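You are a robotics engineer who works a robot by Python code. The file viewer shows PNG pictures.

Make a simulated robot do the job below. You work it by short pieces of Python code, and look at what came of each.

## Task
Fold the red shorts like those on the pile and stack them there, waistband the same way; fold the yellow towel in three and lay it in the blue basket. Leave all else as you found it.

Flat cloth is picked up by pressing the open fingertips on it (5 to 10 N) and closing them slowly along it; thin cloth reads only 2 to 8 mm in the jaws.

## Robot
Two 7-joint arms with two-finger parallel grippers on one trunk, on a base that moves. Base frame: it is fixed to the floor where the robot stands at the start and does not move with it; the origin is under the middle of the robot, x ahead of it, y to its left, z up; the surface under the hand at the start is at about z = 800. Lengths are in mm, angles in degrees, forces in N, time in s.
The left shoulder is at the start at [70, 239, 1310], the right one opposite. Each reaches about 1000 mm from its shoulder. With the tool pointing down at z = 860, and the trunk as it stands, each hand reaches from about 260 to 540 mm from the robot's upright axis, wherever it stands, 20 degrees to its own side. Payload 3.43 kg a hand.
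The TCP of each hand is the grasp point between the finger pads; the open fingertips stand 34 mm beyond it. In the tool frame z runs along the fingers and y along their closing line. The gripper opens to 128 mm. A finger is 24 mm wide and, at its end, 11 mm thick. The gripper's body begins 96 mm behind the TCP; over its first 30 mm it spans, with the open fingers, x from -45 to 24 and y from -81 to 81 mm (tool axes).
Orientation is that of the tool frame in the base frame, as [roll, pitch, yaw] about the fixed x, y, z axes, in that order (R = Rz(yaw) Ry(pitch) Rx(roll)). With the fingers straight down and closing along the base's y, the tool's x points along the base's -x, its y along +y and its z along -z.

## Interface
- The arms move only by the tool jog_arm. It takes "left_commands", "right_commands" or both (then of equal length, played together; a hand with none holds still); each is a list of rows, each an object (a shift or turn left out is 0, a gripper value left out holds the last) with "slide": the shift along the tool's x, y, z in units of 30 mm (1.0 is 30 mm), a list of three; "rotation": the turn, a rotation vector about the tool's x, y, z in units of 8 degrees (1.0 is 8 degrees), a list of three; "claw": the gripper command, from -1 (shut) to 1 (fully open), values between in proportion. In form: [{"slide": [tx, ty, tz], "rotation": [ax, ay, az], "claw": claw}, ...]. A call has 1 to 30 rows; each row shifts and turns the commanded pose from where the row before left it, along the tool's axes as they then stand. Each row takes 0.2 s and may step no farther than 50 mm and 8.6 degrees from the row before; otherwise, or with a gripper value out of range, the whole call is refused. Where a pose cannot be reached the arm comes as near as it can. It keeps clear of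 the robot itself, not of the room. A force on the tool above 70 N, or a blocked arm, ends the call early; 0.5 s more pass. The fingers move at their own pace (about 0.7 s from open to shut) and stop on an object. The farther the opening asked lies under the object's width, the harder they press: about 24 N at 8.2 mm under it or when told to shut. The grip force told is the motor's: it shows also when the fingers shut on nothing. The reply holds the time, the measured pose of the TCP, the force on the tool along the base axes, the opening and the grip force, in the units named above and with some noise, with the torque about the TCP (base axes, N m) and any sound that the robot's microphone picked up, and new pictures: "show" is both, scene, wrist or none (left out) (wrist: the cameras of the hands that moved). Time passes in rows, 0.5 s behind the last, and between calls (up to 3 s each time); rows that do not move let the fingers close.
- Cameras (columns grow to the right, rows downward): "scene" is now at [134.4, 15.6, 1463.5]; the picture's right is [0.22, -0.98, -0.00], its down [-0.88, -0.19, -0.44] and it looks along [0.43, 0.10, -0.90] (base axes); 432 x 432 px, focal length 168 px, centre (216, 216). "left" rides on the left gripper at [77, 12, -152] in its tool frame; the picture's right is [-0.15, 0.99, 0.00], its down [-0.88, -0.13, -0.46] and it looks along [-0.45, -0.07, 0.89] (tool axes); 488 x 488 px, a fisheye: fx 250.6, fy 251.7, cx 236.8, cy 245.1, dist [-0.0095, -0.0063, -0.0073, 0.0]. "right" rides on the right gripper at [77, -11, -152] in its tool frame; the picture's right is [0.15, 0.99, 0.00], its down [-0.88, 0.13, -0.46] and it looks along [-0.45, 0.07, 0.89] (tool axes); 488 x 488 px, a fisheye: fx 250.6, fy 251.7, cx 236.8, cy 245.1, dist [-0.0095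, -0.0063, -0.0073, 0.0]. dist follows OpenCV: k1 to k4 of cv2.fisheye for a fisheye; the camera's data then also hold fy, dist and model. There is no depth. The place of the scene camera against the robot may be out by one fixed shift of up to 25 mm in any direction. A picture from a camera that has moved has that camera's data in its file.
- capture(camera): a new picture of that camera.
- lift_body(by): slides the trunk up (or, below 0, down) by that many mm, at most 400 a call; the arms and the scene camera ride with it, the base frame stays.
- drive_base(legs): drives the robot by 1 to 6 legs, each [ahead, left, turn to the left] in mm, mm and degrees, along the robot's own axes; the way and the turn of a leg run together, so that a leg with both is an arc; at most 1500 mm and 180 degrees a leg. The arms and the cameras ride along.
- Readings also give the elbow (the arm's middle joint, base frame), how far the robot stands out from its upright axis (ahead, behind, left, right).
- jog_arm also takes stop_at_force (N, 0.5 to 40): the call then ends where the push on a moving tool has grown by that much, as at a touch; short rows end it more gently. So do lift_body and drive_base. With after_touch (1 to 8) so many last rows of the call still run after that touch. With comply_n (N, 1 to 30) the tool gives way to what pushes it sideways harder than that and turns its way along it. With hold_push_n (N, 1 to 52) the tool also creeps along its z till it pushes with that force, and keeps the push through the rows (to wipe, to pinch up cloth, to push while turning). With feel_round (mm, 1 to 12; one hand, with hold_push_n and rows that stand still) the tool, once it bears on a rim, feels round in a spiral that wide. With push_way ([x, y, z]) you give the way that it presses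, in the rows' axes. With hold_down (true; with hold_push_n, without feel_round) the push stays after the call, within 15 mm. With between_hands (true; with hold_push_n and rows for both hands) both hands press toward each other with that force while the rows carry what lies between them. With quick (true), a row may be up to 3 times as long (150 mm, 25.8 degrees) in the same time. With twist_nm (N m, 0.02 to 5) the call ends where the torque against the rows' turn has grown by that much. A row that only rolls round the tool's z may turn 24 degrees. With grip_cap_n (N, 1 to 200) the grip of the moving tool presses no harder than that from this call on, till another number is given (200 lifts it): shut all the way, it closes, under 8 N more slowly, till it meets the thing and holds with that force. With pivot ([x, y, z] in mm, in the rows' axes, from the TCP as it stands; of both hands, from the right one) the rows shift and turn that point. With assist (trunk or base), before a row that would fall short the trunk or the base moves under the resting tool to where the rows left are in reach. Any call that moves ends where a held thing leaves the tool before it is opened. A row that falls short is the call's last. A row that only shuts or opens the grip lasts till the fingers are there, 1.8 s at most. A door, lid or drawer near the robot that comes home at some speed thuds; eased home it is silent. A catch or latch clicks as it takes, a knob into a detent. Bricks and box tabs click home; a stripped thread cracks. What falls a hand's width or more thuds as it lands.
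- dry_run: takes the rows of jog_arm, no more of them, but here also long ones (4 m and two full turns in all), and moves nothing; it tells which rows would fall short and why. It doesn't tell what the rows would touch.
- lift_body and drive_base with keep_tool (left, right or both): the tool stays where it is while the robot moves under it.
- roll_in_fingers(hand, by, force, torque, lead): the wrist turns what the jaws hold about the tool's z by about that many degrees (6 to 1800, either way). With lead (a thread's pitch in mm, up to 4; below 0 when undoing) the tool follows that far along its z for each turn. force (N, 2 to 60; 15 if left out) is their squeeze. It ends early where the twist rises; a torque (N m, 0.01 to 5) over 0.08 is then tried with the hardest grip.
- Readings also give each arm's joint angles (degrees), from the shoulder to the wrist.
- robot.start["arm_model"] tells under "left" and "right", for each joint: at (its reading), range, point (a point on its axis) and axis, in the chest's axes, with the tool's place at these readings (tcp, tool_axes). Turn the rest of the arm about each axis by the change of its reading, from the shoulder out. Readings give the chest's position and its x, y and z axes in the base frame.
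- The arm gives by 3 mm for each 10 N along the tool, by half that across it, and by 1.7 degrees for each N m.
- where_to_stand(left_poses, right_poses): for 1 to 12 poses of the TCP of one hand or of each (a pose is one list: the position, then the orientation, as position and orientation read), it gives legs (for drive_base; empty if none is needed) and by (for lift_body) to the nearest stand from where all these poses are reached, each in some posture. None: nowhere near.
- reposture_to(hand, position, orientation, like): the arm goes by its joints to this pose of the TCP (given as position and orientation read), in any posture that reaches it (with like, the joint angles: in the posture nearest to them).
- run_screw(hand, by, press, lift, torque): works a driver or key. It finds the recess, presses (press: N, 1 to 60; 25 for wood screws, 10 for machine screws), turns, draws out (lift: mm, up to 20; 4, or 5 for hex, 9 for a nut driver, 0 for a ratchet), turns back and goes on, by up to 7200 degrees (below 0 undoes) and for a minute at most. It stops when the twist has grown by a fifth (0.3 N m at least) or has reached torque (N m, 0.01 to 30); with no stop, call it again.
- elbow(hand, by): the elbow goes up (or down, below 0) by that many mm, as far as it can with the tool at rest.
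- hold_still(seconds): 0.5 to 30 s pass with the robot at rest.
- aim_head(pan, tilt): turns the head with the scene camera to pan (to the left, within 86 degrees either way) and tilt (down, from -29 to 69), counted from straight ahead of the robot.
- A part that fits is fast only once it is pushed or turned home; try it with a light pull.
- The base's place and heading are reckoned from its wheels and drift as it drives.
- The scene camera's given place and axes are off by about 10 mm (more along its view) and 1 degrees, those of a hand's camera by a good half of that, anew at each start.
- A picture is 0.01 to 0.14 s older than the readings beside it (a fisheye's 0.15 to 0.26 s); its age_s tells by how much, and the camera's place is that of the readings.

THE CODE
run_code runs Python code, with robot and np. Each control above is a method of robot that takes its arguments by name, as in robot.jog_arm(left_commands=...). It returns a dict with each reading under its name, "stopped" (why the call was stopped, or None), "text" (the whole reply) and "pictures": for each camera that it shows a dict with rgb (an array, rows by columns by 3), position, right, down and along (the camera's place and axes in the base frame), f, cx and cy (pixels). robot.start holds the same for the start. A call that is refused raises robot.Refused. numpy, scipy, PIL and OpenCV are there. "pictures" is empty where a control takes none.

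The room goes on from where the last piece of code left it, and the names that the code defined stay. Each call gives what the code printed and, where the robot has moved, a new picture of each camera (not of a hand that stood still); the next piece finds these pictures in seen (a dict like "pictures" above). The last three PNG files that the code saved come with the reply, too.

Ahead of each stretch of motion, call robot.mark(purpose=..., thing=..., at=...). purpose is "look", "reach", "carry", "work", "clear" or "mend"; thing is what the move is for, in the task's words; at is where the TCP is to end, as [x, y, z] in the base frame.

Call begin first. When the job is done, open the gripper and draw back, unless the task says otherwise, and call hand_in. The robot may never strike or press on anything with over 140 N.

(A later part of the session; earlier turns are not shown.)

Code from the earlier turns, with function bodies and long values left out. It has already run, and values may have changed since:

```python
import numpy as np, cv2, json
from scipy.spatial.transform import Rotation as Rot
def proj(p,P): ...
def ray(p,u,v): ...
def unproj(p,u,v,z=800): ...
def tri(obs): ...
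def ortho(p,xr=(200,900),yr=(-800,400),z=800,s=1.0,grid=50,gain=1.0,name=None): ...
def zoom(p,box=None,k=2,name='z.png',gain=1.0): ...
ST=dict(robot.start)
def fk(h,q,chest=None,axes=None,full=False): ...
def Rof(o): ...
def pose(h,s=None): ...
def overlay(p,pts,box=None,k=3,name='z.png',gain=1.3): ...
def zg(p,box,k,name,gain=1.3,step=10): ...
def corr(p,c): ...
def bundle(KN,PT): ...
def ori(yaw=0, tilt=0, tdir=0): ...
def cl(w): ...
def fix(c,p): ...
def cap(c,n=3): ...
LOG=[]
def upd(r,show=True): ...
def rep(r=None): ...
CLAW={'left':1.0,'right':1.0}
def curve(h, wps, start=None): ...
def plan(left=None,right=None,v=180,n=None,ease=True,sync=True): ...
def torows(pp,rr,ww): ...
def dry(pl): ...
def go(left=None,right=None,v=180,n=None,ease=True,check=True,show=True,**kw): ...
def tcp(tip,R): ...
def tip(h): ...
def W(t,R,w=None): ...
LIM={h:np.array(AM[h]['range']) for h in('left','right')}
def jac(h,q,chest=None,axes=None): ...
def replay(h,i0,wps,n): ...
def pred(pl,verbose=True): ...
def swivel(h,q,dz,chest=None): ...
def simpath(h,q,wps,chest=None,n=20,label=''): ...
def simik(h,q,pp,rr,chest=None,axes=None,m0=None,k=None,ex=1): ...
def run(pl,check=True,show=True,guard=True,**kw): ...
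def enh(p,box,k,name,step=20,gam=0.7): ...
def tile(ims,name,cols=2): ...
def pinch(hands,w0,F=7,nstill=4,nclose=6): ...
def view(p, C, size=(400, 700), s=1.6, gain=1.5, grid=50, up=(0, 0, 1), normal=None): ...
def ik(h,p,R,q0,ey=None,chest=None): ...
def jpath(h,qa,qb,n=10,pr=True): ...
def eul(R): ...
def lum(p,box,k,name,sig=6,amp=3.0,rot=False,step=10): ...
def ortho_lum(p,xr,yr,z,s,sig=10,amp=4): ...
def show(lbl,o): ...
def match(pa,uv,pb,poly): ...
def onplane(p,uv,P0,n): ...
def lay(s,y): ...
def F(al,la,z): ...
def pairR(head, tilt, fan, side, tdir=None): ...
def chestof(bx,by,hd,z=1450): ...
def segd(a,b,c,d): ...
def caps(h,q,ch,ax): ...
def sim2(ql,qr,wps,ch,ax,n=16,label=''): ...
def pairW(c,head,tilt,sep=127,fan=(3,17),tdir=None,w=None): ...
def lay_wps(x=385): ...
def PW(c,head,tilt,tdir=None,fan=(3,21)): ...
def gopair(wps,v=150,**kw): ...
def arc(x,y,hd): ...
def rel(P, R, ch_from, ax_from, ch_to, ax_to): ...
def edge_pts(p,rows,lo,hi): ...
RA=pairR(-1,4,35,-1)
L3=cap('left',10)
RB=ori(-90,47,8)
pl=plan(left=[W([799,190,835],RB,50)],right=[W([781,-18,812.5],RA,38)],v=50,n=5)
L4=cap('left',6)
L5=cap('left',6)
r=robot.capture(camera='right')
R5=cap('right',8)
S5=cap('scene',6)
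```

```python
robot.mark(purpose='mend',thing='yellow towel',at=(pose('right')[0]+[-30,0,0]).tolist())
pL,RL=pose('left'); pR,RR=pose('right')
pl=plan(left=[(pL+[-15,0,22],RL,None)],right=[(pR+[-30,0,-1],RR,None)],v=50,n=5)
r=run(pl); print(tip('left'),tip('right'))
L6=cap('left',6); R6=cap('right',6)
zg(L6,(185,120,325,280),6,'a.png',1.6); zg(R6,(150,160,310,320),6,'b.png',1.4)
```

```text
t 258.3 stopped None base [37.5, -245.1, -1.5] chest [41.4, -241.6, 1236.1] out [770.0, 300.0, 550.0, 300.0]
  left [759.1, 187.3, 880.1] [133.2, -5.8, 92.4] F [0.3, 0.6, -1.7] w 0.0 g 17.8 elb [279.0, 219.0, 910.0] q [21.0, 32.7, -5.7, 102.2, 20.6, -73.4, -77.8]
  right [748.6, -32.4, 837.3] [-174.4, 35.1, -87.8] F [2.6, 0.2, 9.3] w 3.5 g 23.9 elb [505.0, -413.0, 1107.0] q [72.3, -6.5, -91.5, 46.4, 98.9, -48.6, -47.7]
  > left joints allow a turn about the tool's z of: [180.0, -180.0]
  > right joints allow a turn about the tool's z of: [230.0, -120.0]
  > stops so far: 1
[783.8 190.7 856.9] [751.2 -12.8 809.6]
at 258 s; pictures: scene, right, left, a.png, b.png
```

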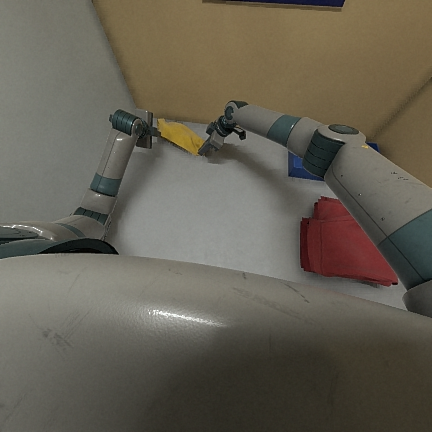

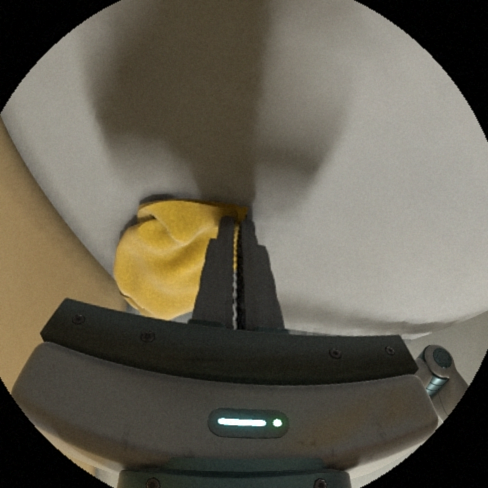

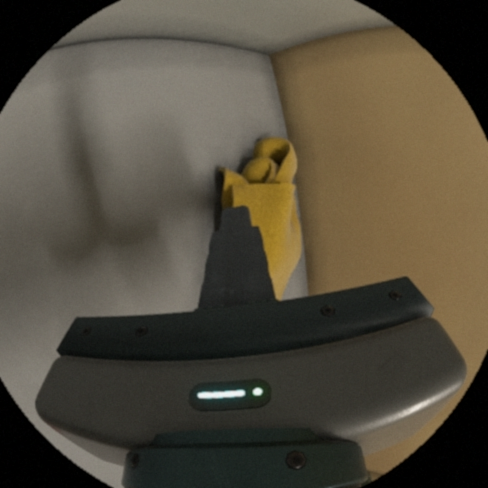

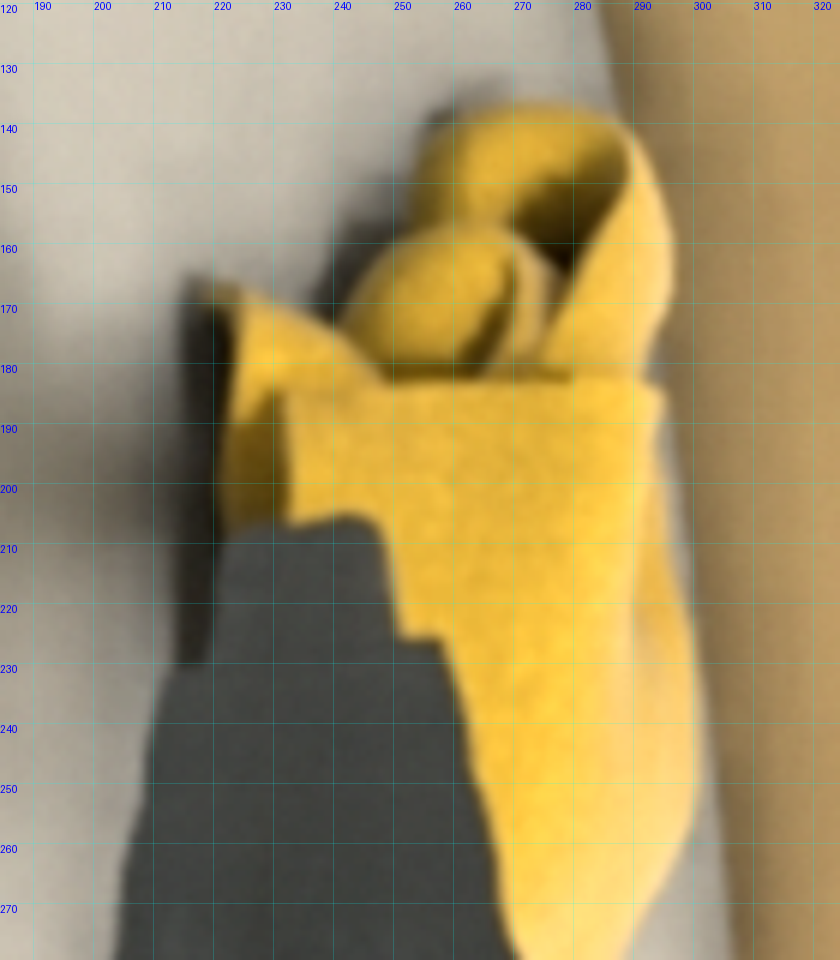

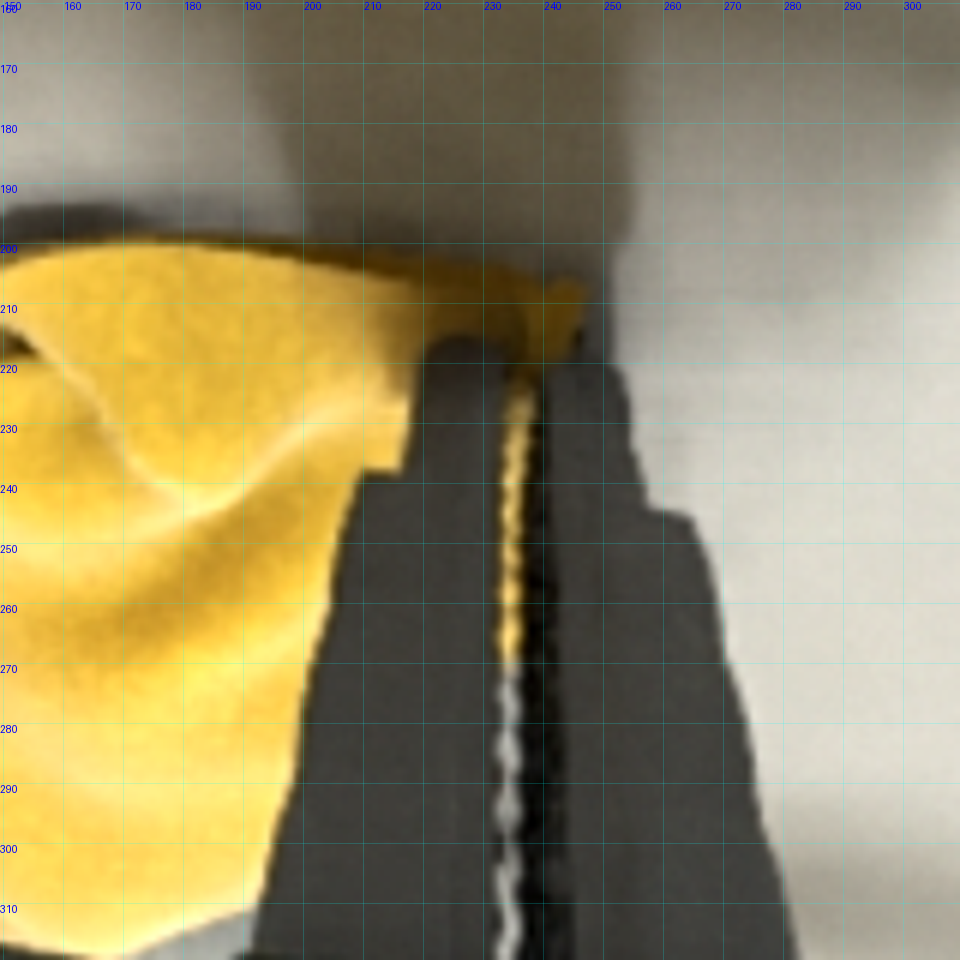

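```python
print('B',tri([(L5,234.8,182.5),(L6,231.8,184)]), 'far',tri([(L5,307,183),(L6,295,185)]),'T',tri([(L5,229.5,167.5),(L6,224.5,168)]))
for P in ([806.7,210.7,829],[808,214,829],[817.5,230.4,814.5]): print(proj(L3,P),proj(L4,P),proj(L5,P),proj(L6,P))
S6=cap('scene',8)
a=zg(S5,(145,110,215,160),12,'c.png',1.5); b=zg(S6,(145,110,215,160),12,'c.png',1.5); tile([a,b],'c.png',1)
a=ortho(L5,(750,880),(130,260),829,6,10,1.6); b=ortho(L6,(750,880),(130,260),829,6,10,1.5); tile([a,b],'a.png',2)
```

```text
B (array([824. , 213.2, 816.2]), [np.float64(1.8382127880493413), np.float64(1.838212788049396)]) far (array([841.8, 206.6, 879.3]), [np.float64(2.0428215245102015), np.float64(2.0428215245102135)]) T (array([788.6, 232. , 849.6]), [np.float64(0.31636042937208586), np.float64(0.31636042937212727)])
[239.6 188.7] [232.5 191.1] [232.8 191.3] [228.1 188.4]
[240.1 184.9] [232.8 186.9] [233.2 187.1] [228.4 184.7]
[234.4 166.8] [225.2 167.2] [225.6 167.4] [221.9 167.2]
at 258 s; pictures: c.png, a.png
```

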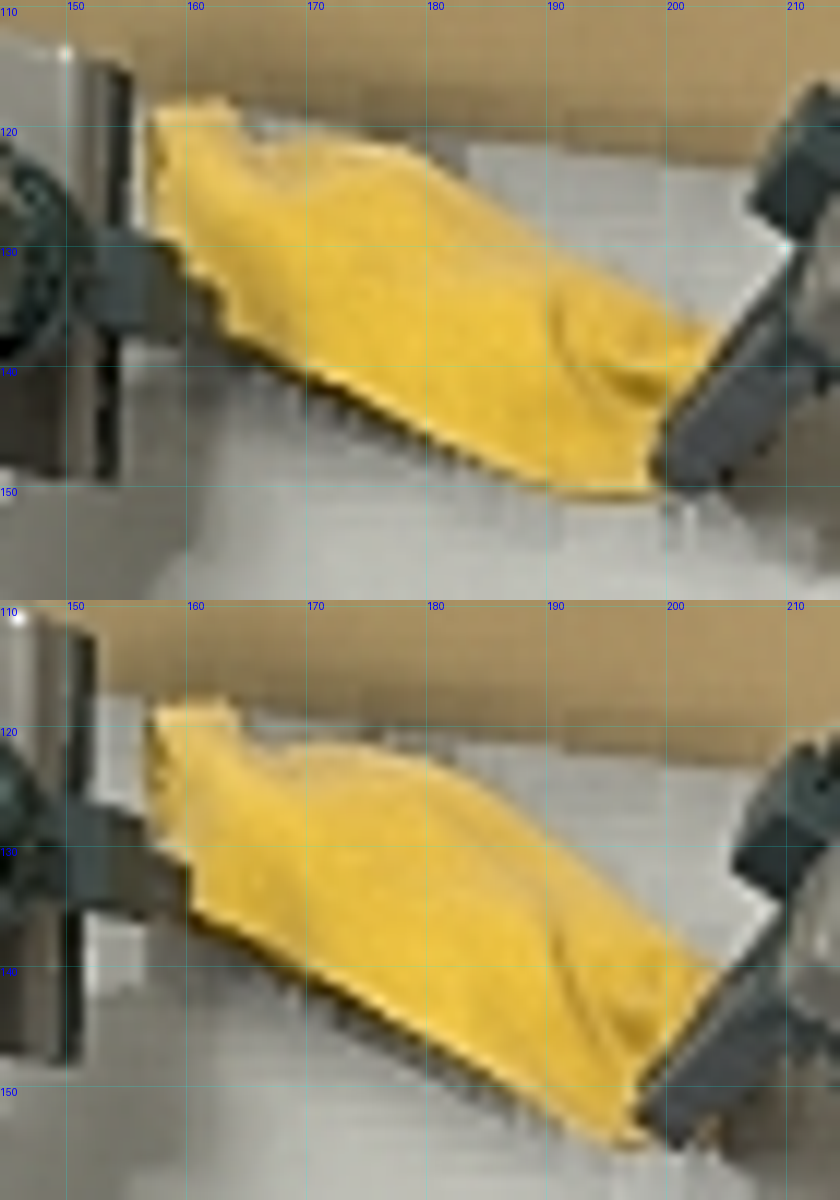

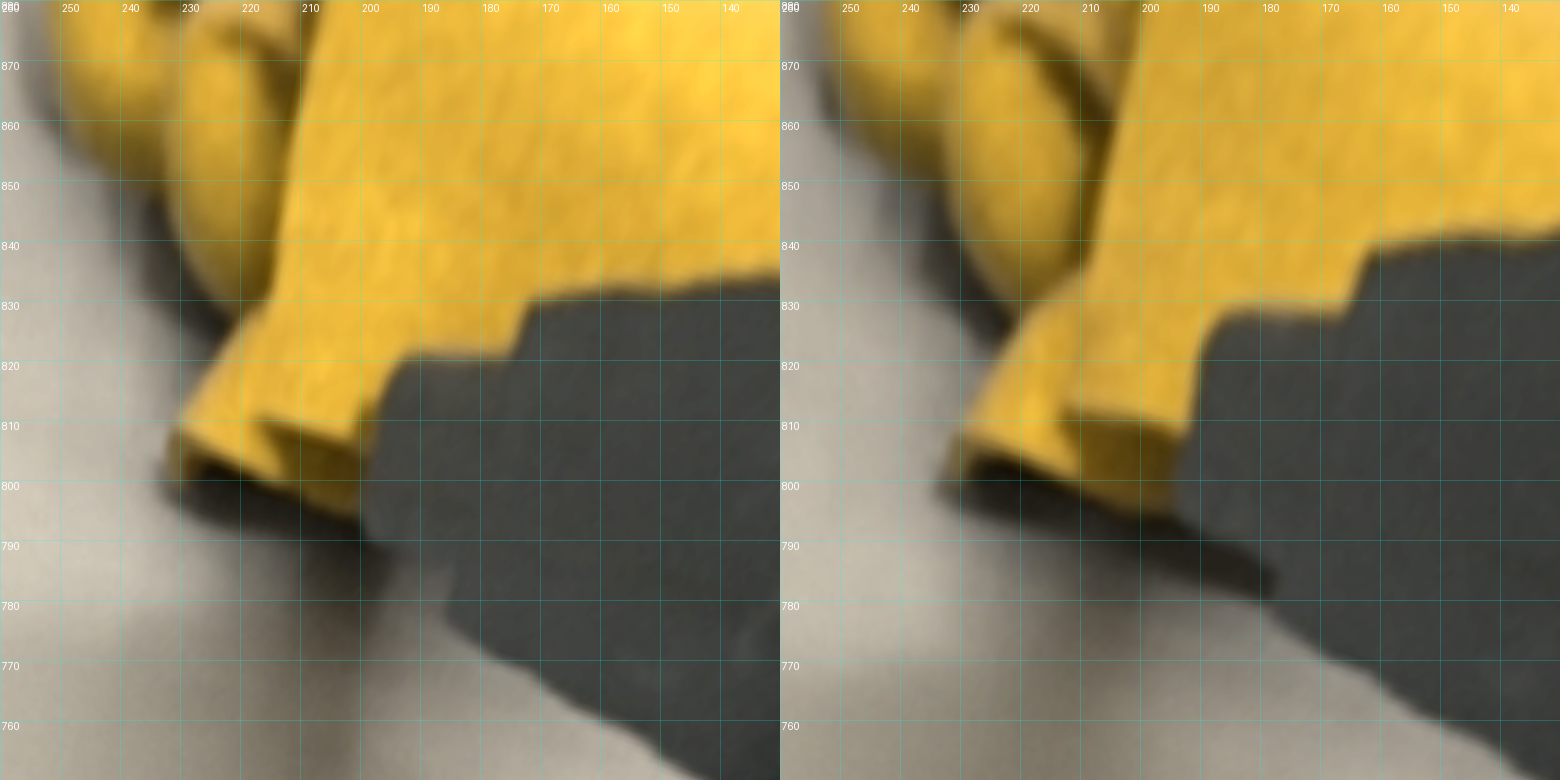

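```python
robot.mark(purpose='mend',thing='yellow towel',at=tcp([718,52,980],RR).tolist())
pl=plan(left=[W([768,195,862],RL,42)],right=[W([742,-8,860],RR),W([718,52,980],RR)],v=110)
pred(pl); r=run(pl); print(tip('left'),tip('right'))
L7=cap('left',6); R7=cap('right',6); S7=cap('scene',6)
zg(L7,(175,120,335,310),5,'a.png',1.5); zoom(R7,(110,90,330,330),4,'b.png',1.3); zg(S7,(140,80,230,165),10,'c.png',1.5)
```

```text
left elbow y 222.0 229.0 zmin 908.0 end [266. 229. 908.] q [ 19.  34.  -4. 105.  22. -75. -77.] margin [ 85.  56. 141.  39. 142.  40.  94.]
right elbow y -427.0 -390.0 zmin 1112.0 end [ 519. -390. 1213.] q [ 87.  -9. -90.  56. 100. -56. -31.] margin [ 83.  14.  55.  45.  64.  59. 125.]
t 261.1 stopped None base [37.5, -245.1, -1.5] chest [42.1, -241.0, 1236.9] out [740.0, 300.0, 560.0, 310.0]
  left [743.2, 191.2, 885.6] [133.4, -6.0, 92.4] F [0.3, 0.5, -1.6] w 43.0 g 0.0 elb [266.0, 227.0, 911.0] q [19.2, 33.9, -4.7, 105.3, 21.3, -74.8, -77.0]
  right [714.9, 32.7, 1004.0] [-175.7, 34.6, -88.6] F [0.0, 0.1, 0.5] w 3.5 g 23.7 elb [520.0, -393.0, 1212.0] q [86.5, -9.4, -90.1, 56.2, 100.2, -55.8, -30.2]
  > left joints allow a turn about the tool's z of: [180.0, -180.0]
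  > right joints allow a turn about the tool's z of: [210.0, -140.0]
  > stops so far: 1
[767.8 194.7 862.4] [717.   52.  976.1]
at 261 s; pictures: scene, right, left, a.png, b.png, c.png
```

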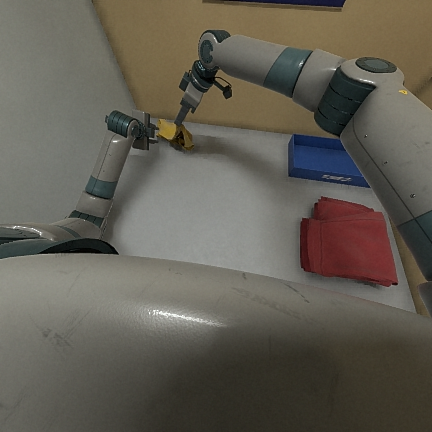

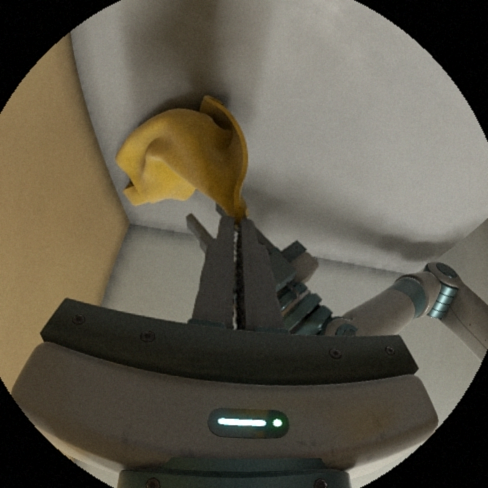

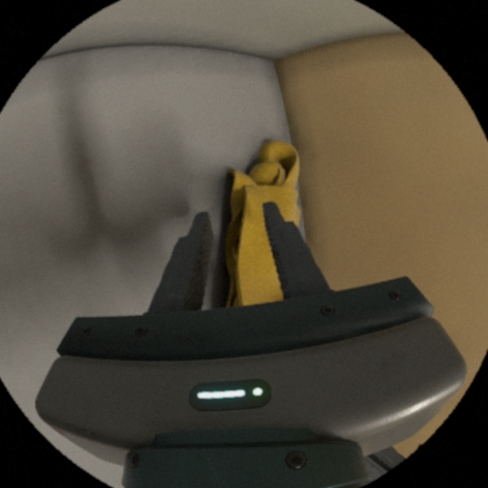

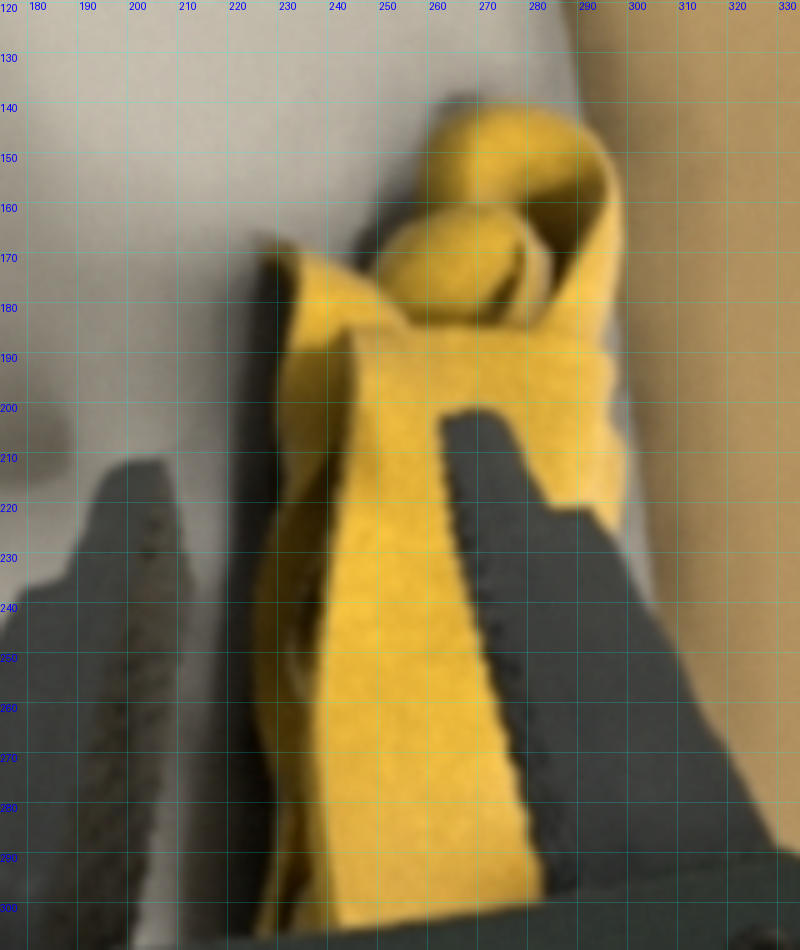

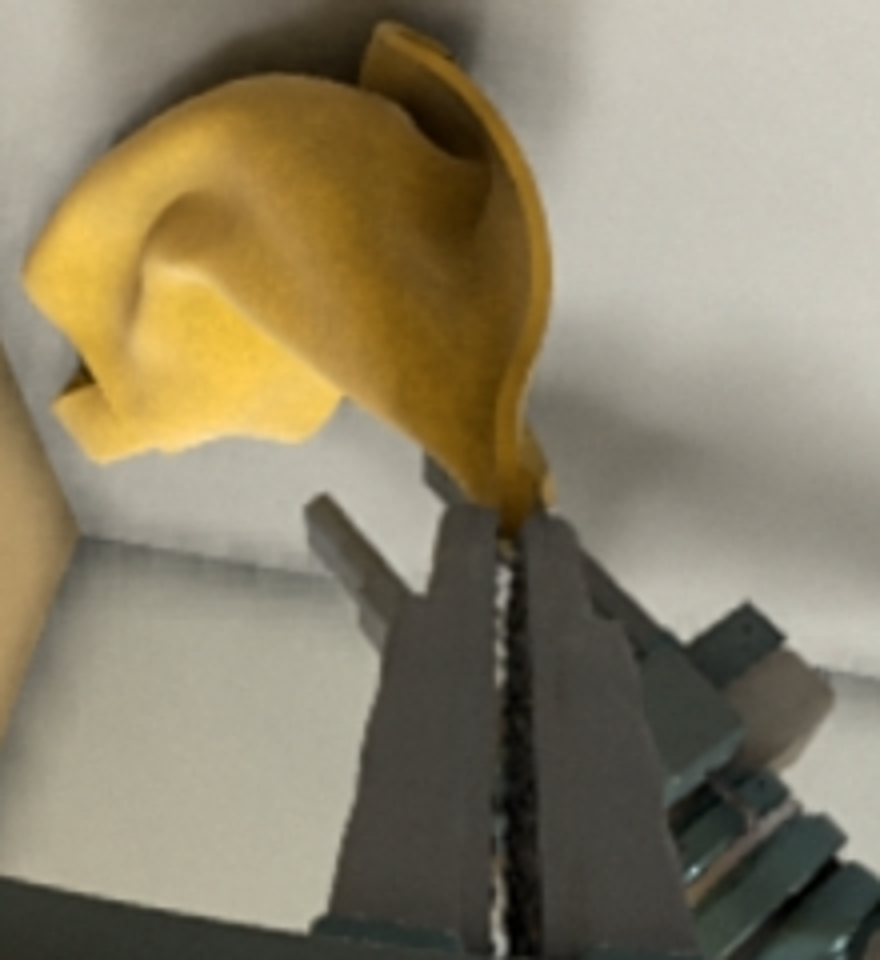

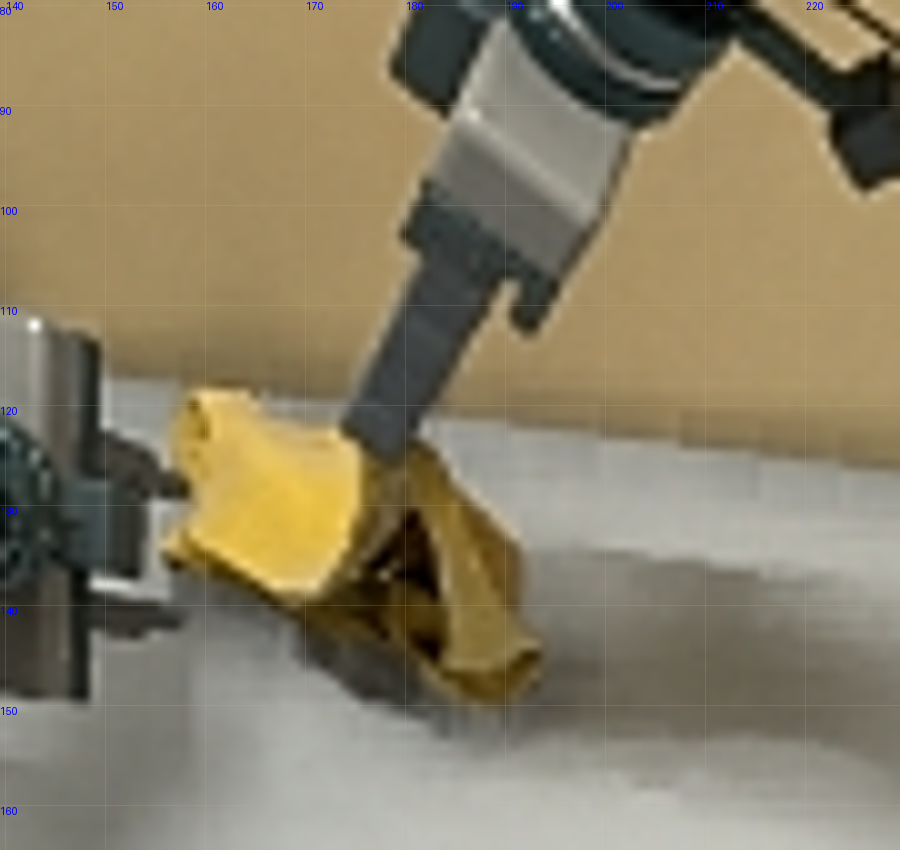

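```python
R7=cap('right',12); L7=cap('left',12)
zg(R7,(115,160,215,220),10,'b.png',1.3)
print(R7['position'],L7['position'])
for z in (820,830,840,850,860):
    P=unproj(L7,243.8,185,z); print(z,P,proj(R7,P),proj(S7,P))
print('T',proj(R7,[817.5,230.4,814.5]),proj(S7,[817.5,230.4,814.5]),proj(L7,[817.5,230.4,814.5]))
print('tips',[ (proj(R7,tip('left')+s*21*pose('left')[1][:,1]),proj(S7,tip('left')+s*21*pose('left')[1][:,1])) for s in (-1,1)])
```

```text
[ 720.2 -119.  1080.7] [ 634.4  247.1 1006.8]
820 [827.  209.9 820. ] [177.  190.3] [159.8 134.1]
830 [816.7 211.9 830. ] [181.2 196.4] [158.1 133.6]
840 [806.3 213.9 840. ] [185.6 202.8] [156.3 133.2]
850 [796.  215.9 850. ] [190.1 209.3] [154.5 132.7]
860 [785.7 217.9 860. ] [194.8 216. ] [152.6 132.3]
T [183.9 196.2] [155.6 135.8] [230.3 168.4]
tips [(array([216.4, 205. ]), array([155.6, 140. ])), (array([193.7, 216.8]), array([156., 130.]))]
at 261 s; pictures: b.png
```

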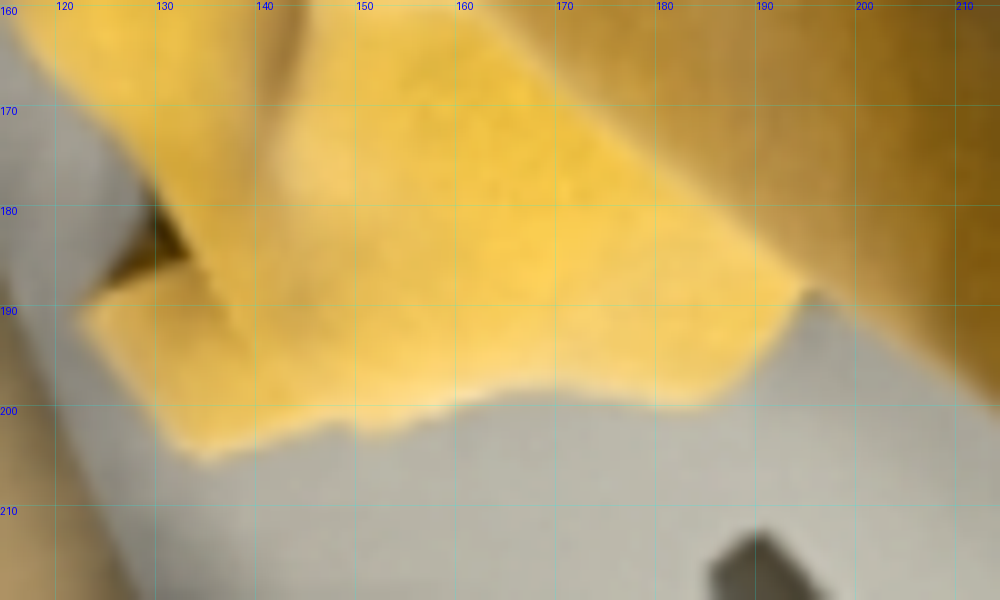

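```python
def simlift(h,q,dz,n=12):
    p,T=fk(h,q); pp=np.array([p-[0,0,dz*i/n] for i in range(n+1)]); rr=Rot.from_matrix(np.array([T]*(n+1)))
    o=simik(h,q,pp,rr); E=np.array([b+[0,0,dz*(i+1)/n] for i,(a,b) in enumerate(o)]); Q=np.array([a for a,b in o])
    print(h,'elbow y',E[:,1].min().round(),E[:,1].max().round(),'end',E[-1].round(),'q',Q[-1].round(),'marg',np.minimum(Q-LIM[h][:,0],LIM[h][:,1]-Q).min(0).round()); return Q[-1]
ql=simlift('left',ST['left_joint angles'],210); qr=simlift('right',ST['right_joint angles'],210)
ch=np.array(ST['chest position'])+[0,0,210]
q=simpath('left',ql,[W([785,195,858],ori(-90,60,8)),W([822,195,842],ori(-90,60,8))],ch)
for u,v in ((245.5,197),(244,205),(242.5,214),(241,226)):
    print(u,v,[(z,unproj(L7,u,v,z).round().tolist(),proj(R7,unproj(L7,u,v,z)).round().tolist()) for z in (835,842,850)])
for u,v in ((233,180),(230,195),(230.5,210),(226,235)):
    print('low',u,v,[(z,unproj(L7,u,v,z).round().tolist(),proj(R7,unproj(L7,u,v,z)).round().tolist()) for z in (812,820,828)])
```

```text
left elbow y 179.0 227.0 end [ 231.  179. 1075.] q [ 12.  26.  -8.  81.  14. -45. -81.] marg [ 78.  49. 139.  40. 143.  43.  91.]
right elbow y -388.0 -340.0 end [ 477. -340. 1295.] q [ 68. -16. -92.  36.  98. -47. -49.] marg [ 85.   7.  54.  34.  64.  60. 123.]
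 left elbow y 138.0 177.0 zmin 1059.0 end [ 266.  138. 1071.] q [ 17.  20.  -7.  62.   6. -20. -81.] margin [ 76.  43. 139.  60. 151.  72.  91.]
245.5 197 [(835, [811.0, 201.0, 835.0], [183.0, 195.0]), (842, [803.0, 203.0, 842.0], [187.0, 200.0]), (850, [795.0, 205.0, 850.0], [190.0, 205.0])]
244 205 [(835, [806.0, 194.0, 835.0], [186.0, 193.0]), (842, [799.0, 196.0, 842.0], [189.0, 198.0]), (850, [791.0, 198.0, 850.0], [192.0, 203.0])]
242.5 214 [(835, [802.0, 186.0, 835.0], [188.0, 190.0]), (842, [795.0, 188.0, 842.0], [191.0, 195.0]), (850, [787.0, 191.0, 850.0], [195.0, 201.0])]
241 226 [(835, [797.0, 175.0, 835.0], [191.0, 186.0]), (842, [790.0, 178.0, 842.0], [194.0, 191.0]), (850, [783.0, 181.0, 850.0], [198.0, 197.0])]
low 233 180 [(812, [820.0, 217.0, 812.0], [182.0, 190.0]), (820, [813.0, 219.0, 820.0], [185.0, 195.0]), (828, [805.0, 220.0, 828.0], [188.0, 199.0])]
low 230 195 [(812, [812.0, 203.0, 812.0], [187.0, 185.0]), (820, [804.0, 205.0, 820.0], [190.0, 190.0]), (828, [797.0, 207.0, 828.0], [193.0, 195.0])]
low 230.5 210 [(812, [808.0, 187.0, 812.0], [188.0, 180.0]), (820, [801.0, 190.0, 820.0], [191.0, 185.0]), (828, [794.0, 192.0, 828.0], [194.0, 190.0])]
low 226 235 [(812, [795.0, 164.0, 812.0], [196.0, 171.0]), (820, [788.0, 167.0, 820.0], [199.0, 177.0]), (828, [781.0, 171.0, 828.0], [202.0, 182.0])]
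at 261 s; pictures: none, as the robot has not moved
```

```python
RB=ori(-93,60,-4)
robot.mark(purpose='mend',thing='yellow towel',at=tcp([792,195,861],RB).tolist())
r=upd(robot.lift_body(by=210,keep_tool='both'))
pl=plan(left=[W([791,195,861.5],RB,44)],v=80); pred(pl); r=run(pl); print(tip('left'),tip('right'))
L8=cap('left',10); R8=cap('right',10)
zg(L8,(175,140,315,290),6,'a.png',1.7); zg(R8,(140,160,240,240),9,'b.png',1.3)
```

```text
t 264.8 stopped None base [37.5, -245.1, -1.5] chest [42.6, -240.6, 1445.8] out [740.0, 300.0, 530.0, 310.0]
  left [743.3, 191.6, 884.7] [133.4, -6.0, 92.4] F [0.4, 0.8, -1.4] w 43.0 g 0.1 elb [231.0, 174.0, 1075.0] q [12.3, 25.9, -7.5, 80.7, 14.2, -44.8, -81.1]
  right [715.4, 33.6, 1002.6] [-175.8, 34.7, -88.6] F [-0.3, 0.1, 0.5] w 3.5 g 24.2 elb [477.0, -342.0, 1296.0] q [68.4, -16.4, -93.8, 35.4, 99.6, -46.2, -49.5]
  > stops so far: 1
left elbow y 179.0 215.0 zmin 1074.0 end [ 230.  215. 1093.] q [ 13.  32. -15.  71.  35. -19. -90.] margin [ 78.  49. 132.  64. 129.  71.  82.]
t 267.3 stopped None base [37.5, -245.1, -1.5] chest [42.7, -240.3, 1445.9] out [760.0, 300.0, 570.0, 310.0]
  left [761.2, 197.5, 878.3] [119.9, 1.1, 86.4] F [0.4, 0.3, -1.5] w 43.0 g 0.1 elb [229.0, 214.0, 1096.0] q [12.7, 32.5, -16.1, 70.8, 35.7, -17.6, -89.4]
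  right [715.7, 33.5, 1003.0] [-175.8, 34.7, -88.6] F [0.0, 0.2, 0.7] w 3.5 g 23.9 elb [478.0, -342.0, 1296.0] q [68.4, -16.3, -93.8, 35.5, 99.6, -46.2, -49.5]
  > left joints allow a turn about the tool's z of: [250.0, -360.0]
  > stops so far: 1
[790.6 195.3 861.4] [717.7  52.9 975.1]
at 267 s; pictures: scene, left, a.png, b.png
```

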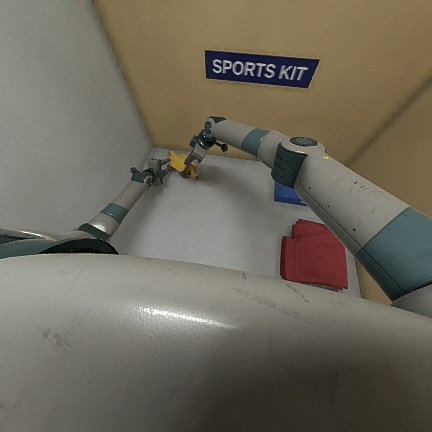

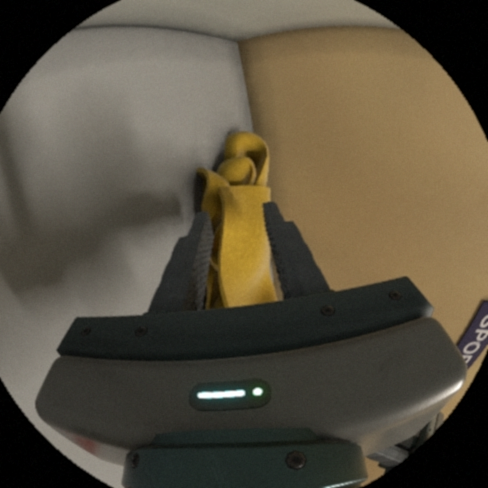

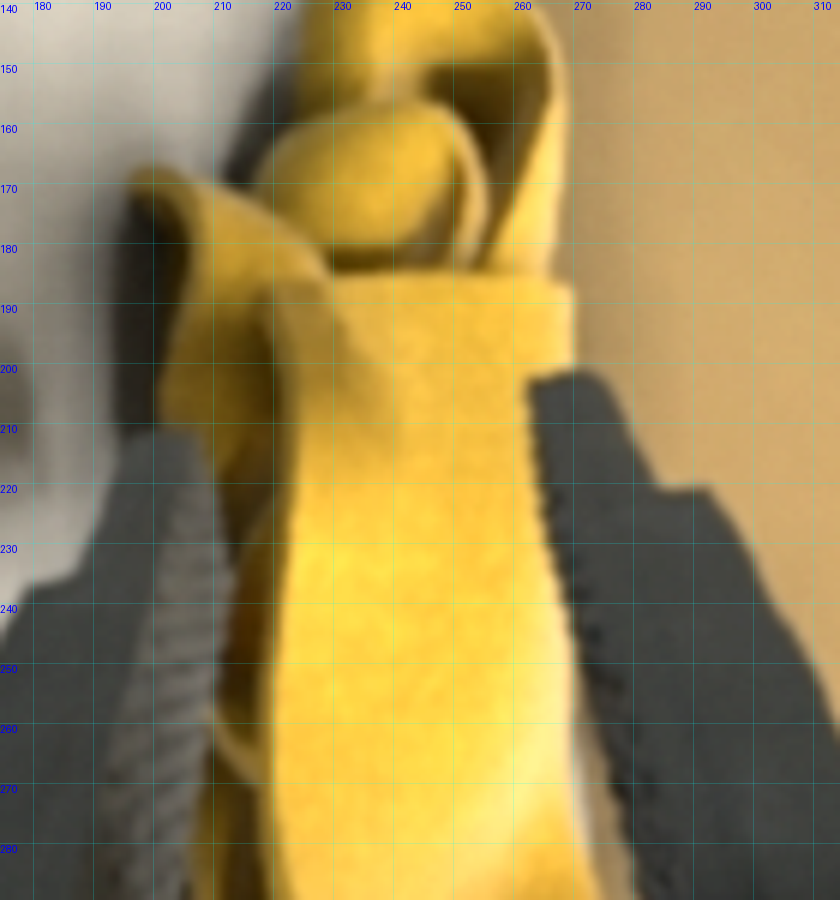

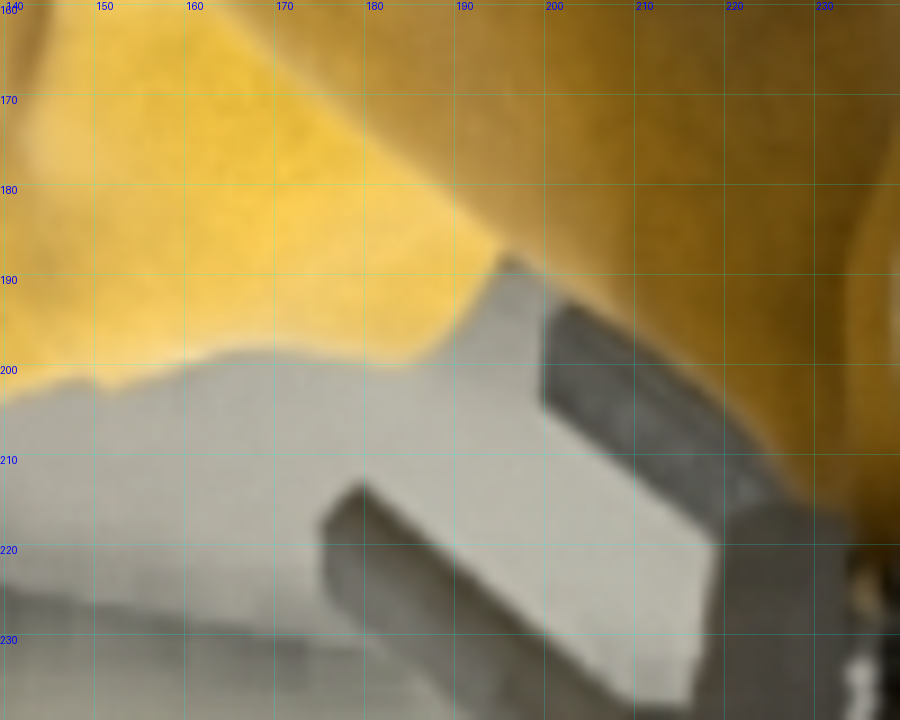

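```python
print('B',tri([(L8,219.5,186),(L7,243.8,185),(R8,184,199.8)]))
tB=tip('left')+RB[:,2]*39; cdir=RB[:,1]*np.sign(RB[2,1]); tB=tB+cdir*3; print(tB)
robot.mark(purpose='mend',thing='yellow towel',at=tcp(tB,RB).tolist())
pl=plan(left=[W(tB,RB,44)],v=50,n=5); r=run(pl,show=False)
L9=cap('left',4)
r=robot.jog_arm(left_commands=[{'claw':cl(w)} for w in (34,24,14,4)]+[{'claw':-1}]*3); CLAW['left']=-1; upd(r)
L10=cap('left',6); R10=cap('right',6)
a=zg(L9,(175,140,315,290),5,'a.png',1.7); b=zg(L10,(175,140,315,290),5,'a.png',1.7); tile([a,b],'a.png',2); zg(R10,(140,160,240,240),9,'b.png',1.3)
```

```text
B (array([811.5, 213.6, 835.2]), [np.float64(1.3092062139475606), np.float64(0.6733543478714644), np.float64(0.8400912673122428)])
[825.8 192.9 844.5]
t 276.4 stopped None base [37.5, -245.1, -1.5] chest [42.9, -240.3, 1445.9] out [790.0, 300.0, 560.0, 310.0]
  left [796.7, 193.9, 861.4] [119.6, 0.8, 86.4] F [0.5, 0.3, -1.5] w 5.0 g 2.9 elb [275.0, 205.0, 1109.0] q [20.3, 31.9, -24.3, 59.7, 40.9, -11.6, -91.7]
  right [715.7, 33.6, 1003.0] [-175.8, 34.7, -88.6] F [-0.2, 0.0, 0.7] w 3.5 g 24.2 elb [478.0, -342.0, 1296.0] q [68.4, -16.3, -93.8, 35.6, 99.5, -46.2, -49.4]
  > left joints allow a turn about the tool's z of: [250.0, -360.0]
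  > stops so far: 1
at 276 s; pictures: scene, left, a.png, b.png
```

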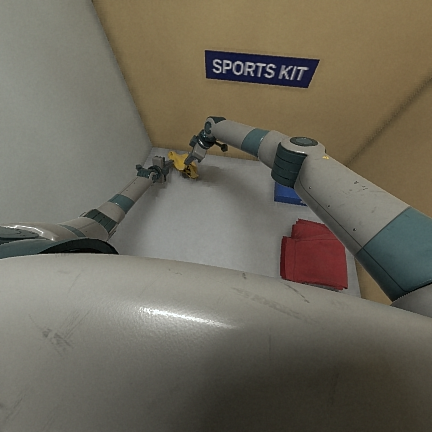

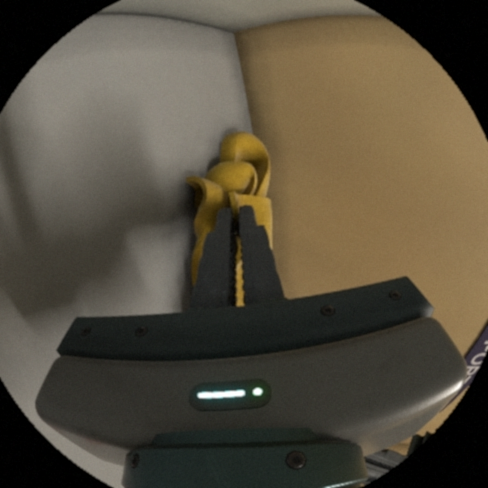

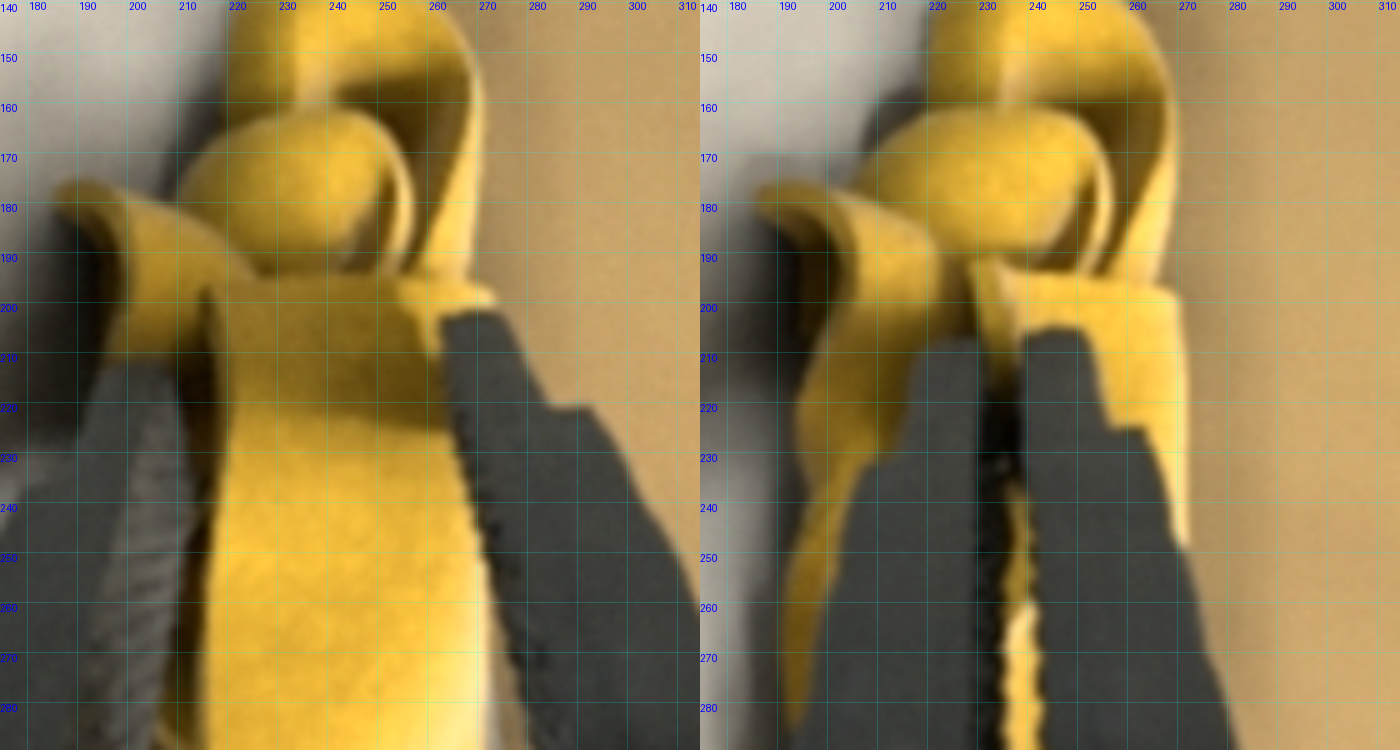

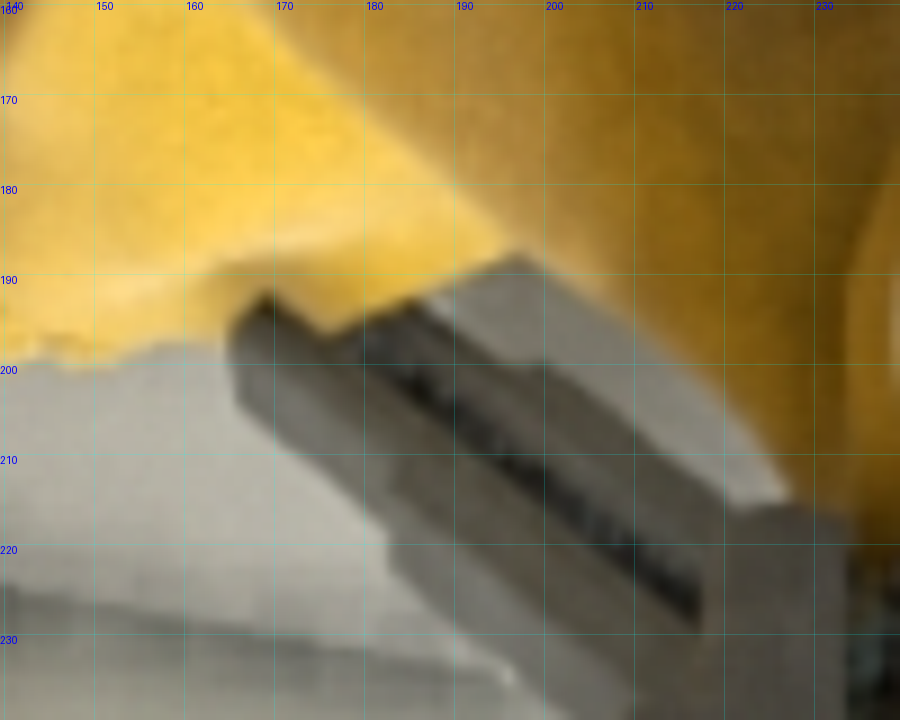

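```python
SEP=222
FAN=(10,30)
def PW(c,head,tilt,tdir=None,fan=None,sep=None): return pairW(c,head,tilt,sep or SEP,fan or FAN,tdir)
w1=(W([775,175,950],pairR(0,57,3,1)),W([725,-10,1030],pairR(0,18,34,-1)))
w2=PW([735,-10,1140],-3,50,fan=(7,32),sep=215)
for cz,cx,t in ((1320,720,62),(1300,700,58),(1340,720,65)):
    w3=PW([cx,-170,cz],0,t)
    pl=plan(left=[w[0] for w in (w1,w2,w3)],right=[w[1] for w in (w1,w2,w3)],v=170); pred(pl); print(dry(pl),len(pl['left'][0]))
    tl=pl['left'][0]+34*pl['left'][1].as_matrix()[:,:,2]; tr=pl['right'][0]+34*pl['right'][1].as_matrix()[:,:,2]; print(np.linalg.norm(tl-tr,axis=1).round())
    sim2(ST['left_joint angles'],ST['right_joint angles'],[w1,w2,w3],np.array(ST['chest position']),np.array(ST['chest axes']))
```

```text
left elbow y 169.0 258.0 zmin 1089.0 end [ 400.  169. 1175.] q [ 42.  26. -21. 134.  23. -99. -54.] margin [ 75.  49. 126.  10. 126.  16.  81.]
right elbow y -740.0 -354.0 zmin 1299.0 end [ 440. -740. 1494.] q [  99.   40. -104.  126.   23.  -50.    8.] margin [ 71.   9.  39.  18.  66.  61. 126.]
every row is in reach 20
[219. 216. 212. 208. 207. 208. 209. 209. 209. 210. 212. 216. 219. 221.
 223. 224. 224. 223. 222. 222.]
 | l ey 161..251 ez 1087 marg 11(J4) | r ey -739..-385 ez 1310 marg 13(J2) | gap 180
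left elbow y 180.0 259.0 zmin 1089.0 end [ 395.  180. 1176.] q [  41.   28.  -23.  136.   26. -102.  -51.] margin [ 75.  51. 124.   8. 126.  13.  81.]
right elbow y -742.0 -354.0 zmin 1299.0 end [ 439. -742. 1491.] q [  98.   40. -104.  128.   26.  -51.    9.] margin [ 72.   9.  39.  16.  66.  61. 126.]
every row is in reach 20
[219. 217. 212. 208. 207. 208. 209. 209. 209. 210. 212. 215. 218. 221.
 223. 223. 223. 223. 222. 222.]
 | l ey 169..251 ez 1087 marg 9(J4) | r ey -741..-384 ez 1310 marg 13(J2) | gap 180
left elbow y 168.0 259.0 zmin 1090.0 end [ 404.  168. 1178.] q [ 43.  26. -21. 135.  22. -99. -55.] margin [ 75.  49. 126.   9. 126.  16.  81.]
right elbow y -742.0 -354.0 zmin 1299.0 end [ 438. -742. 1498.] q [  99.   40. -103.  127.   22.  -51.    8.] margin [ 71.   9.  39.  17.  66.  60. 126.]
every row is in reach 21
[219. 217. 212. 208. 207. 208. 209. 209. 209. 210. 212. 214. 218. 221.
 222. 224. 224. 224. 223. 222. 222.]
 | l ey 159..251 ez 1087 marg 9(J4) | r ey -741..-386 ez 1311 marg 13(J2) | gap 180
at 276 s; pictures: scene
```

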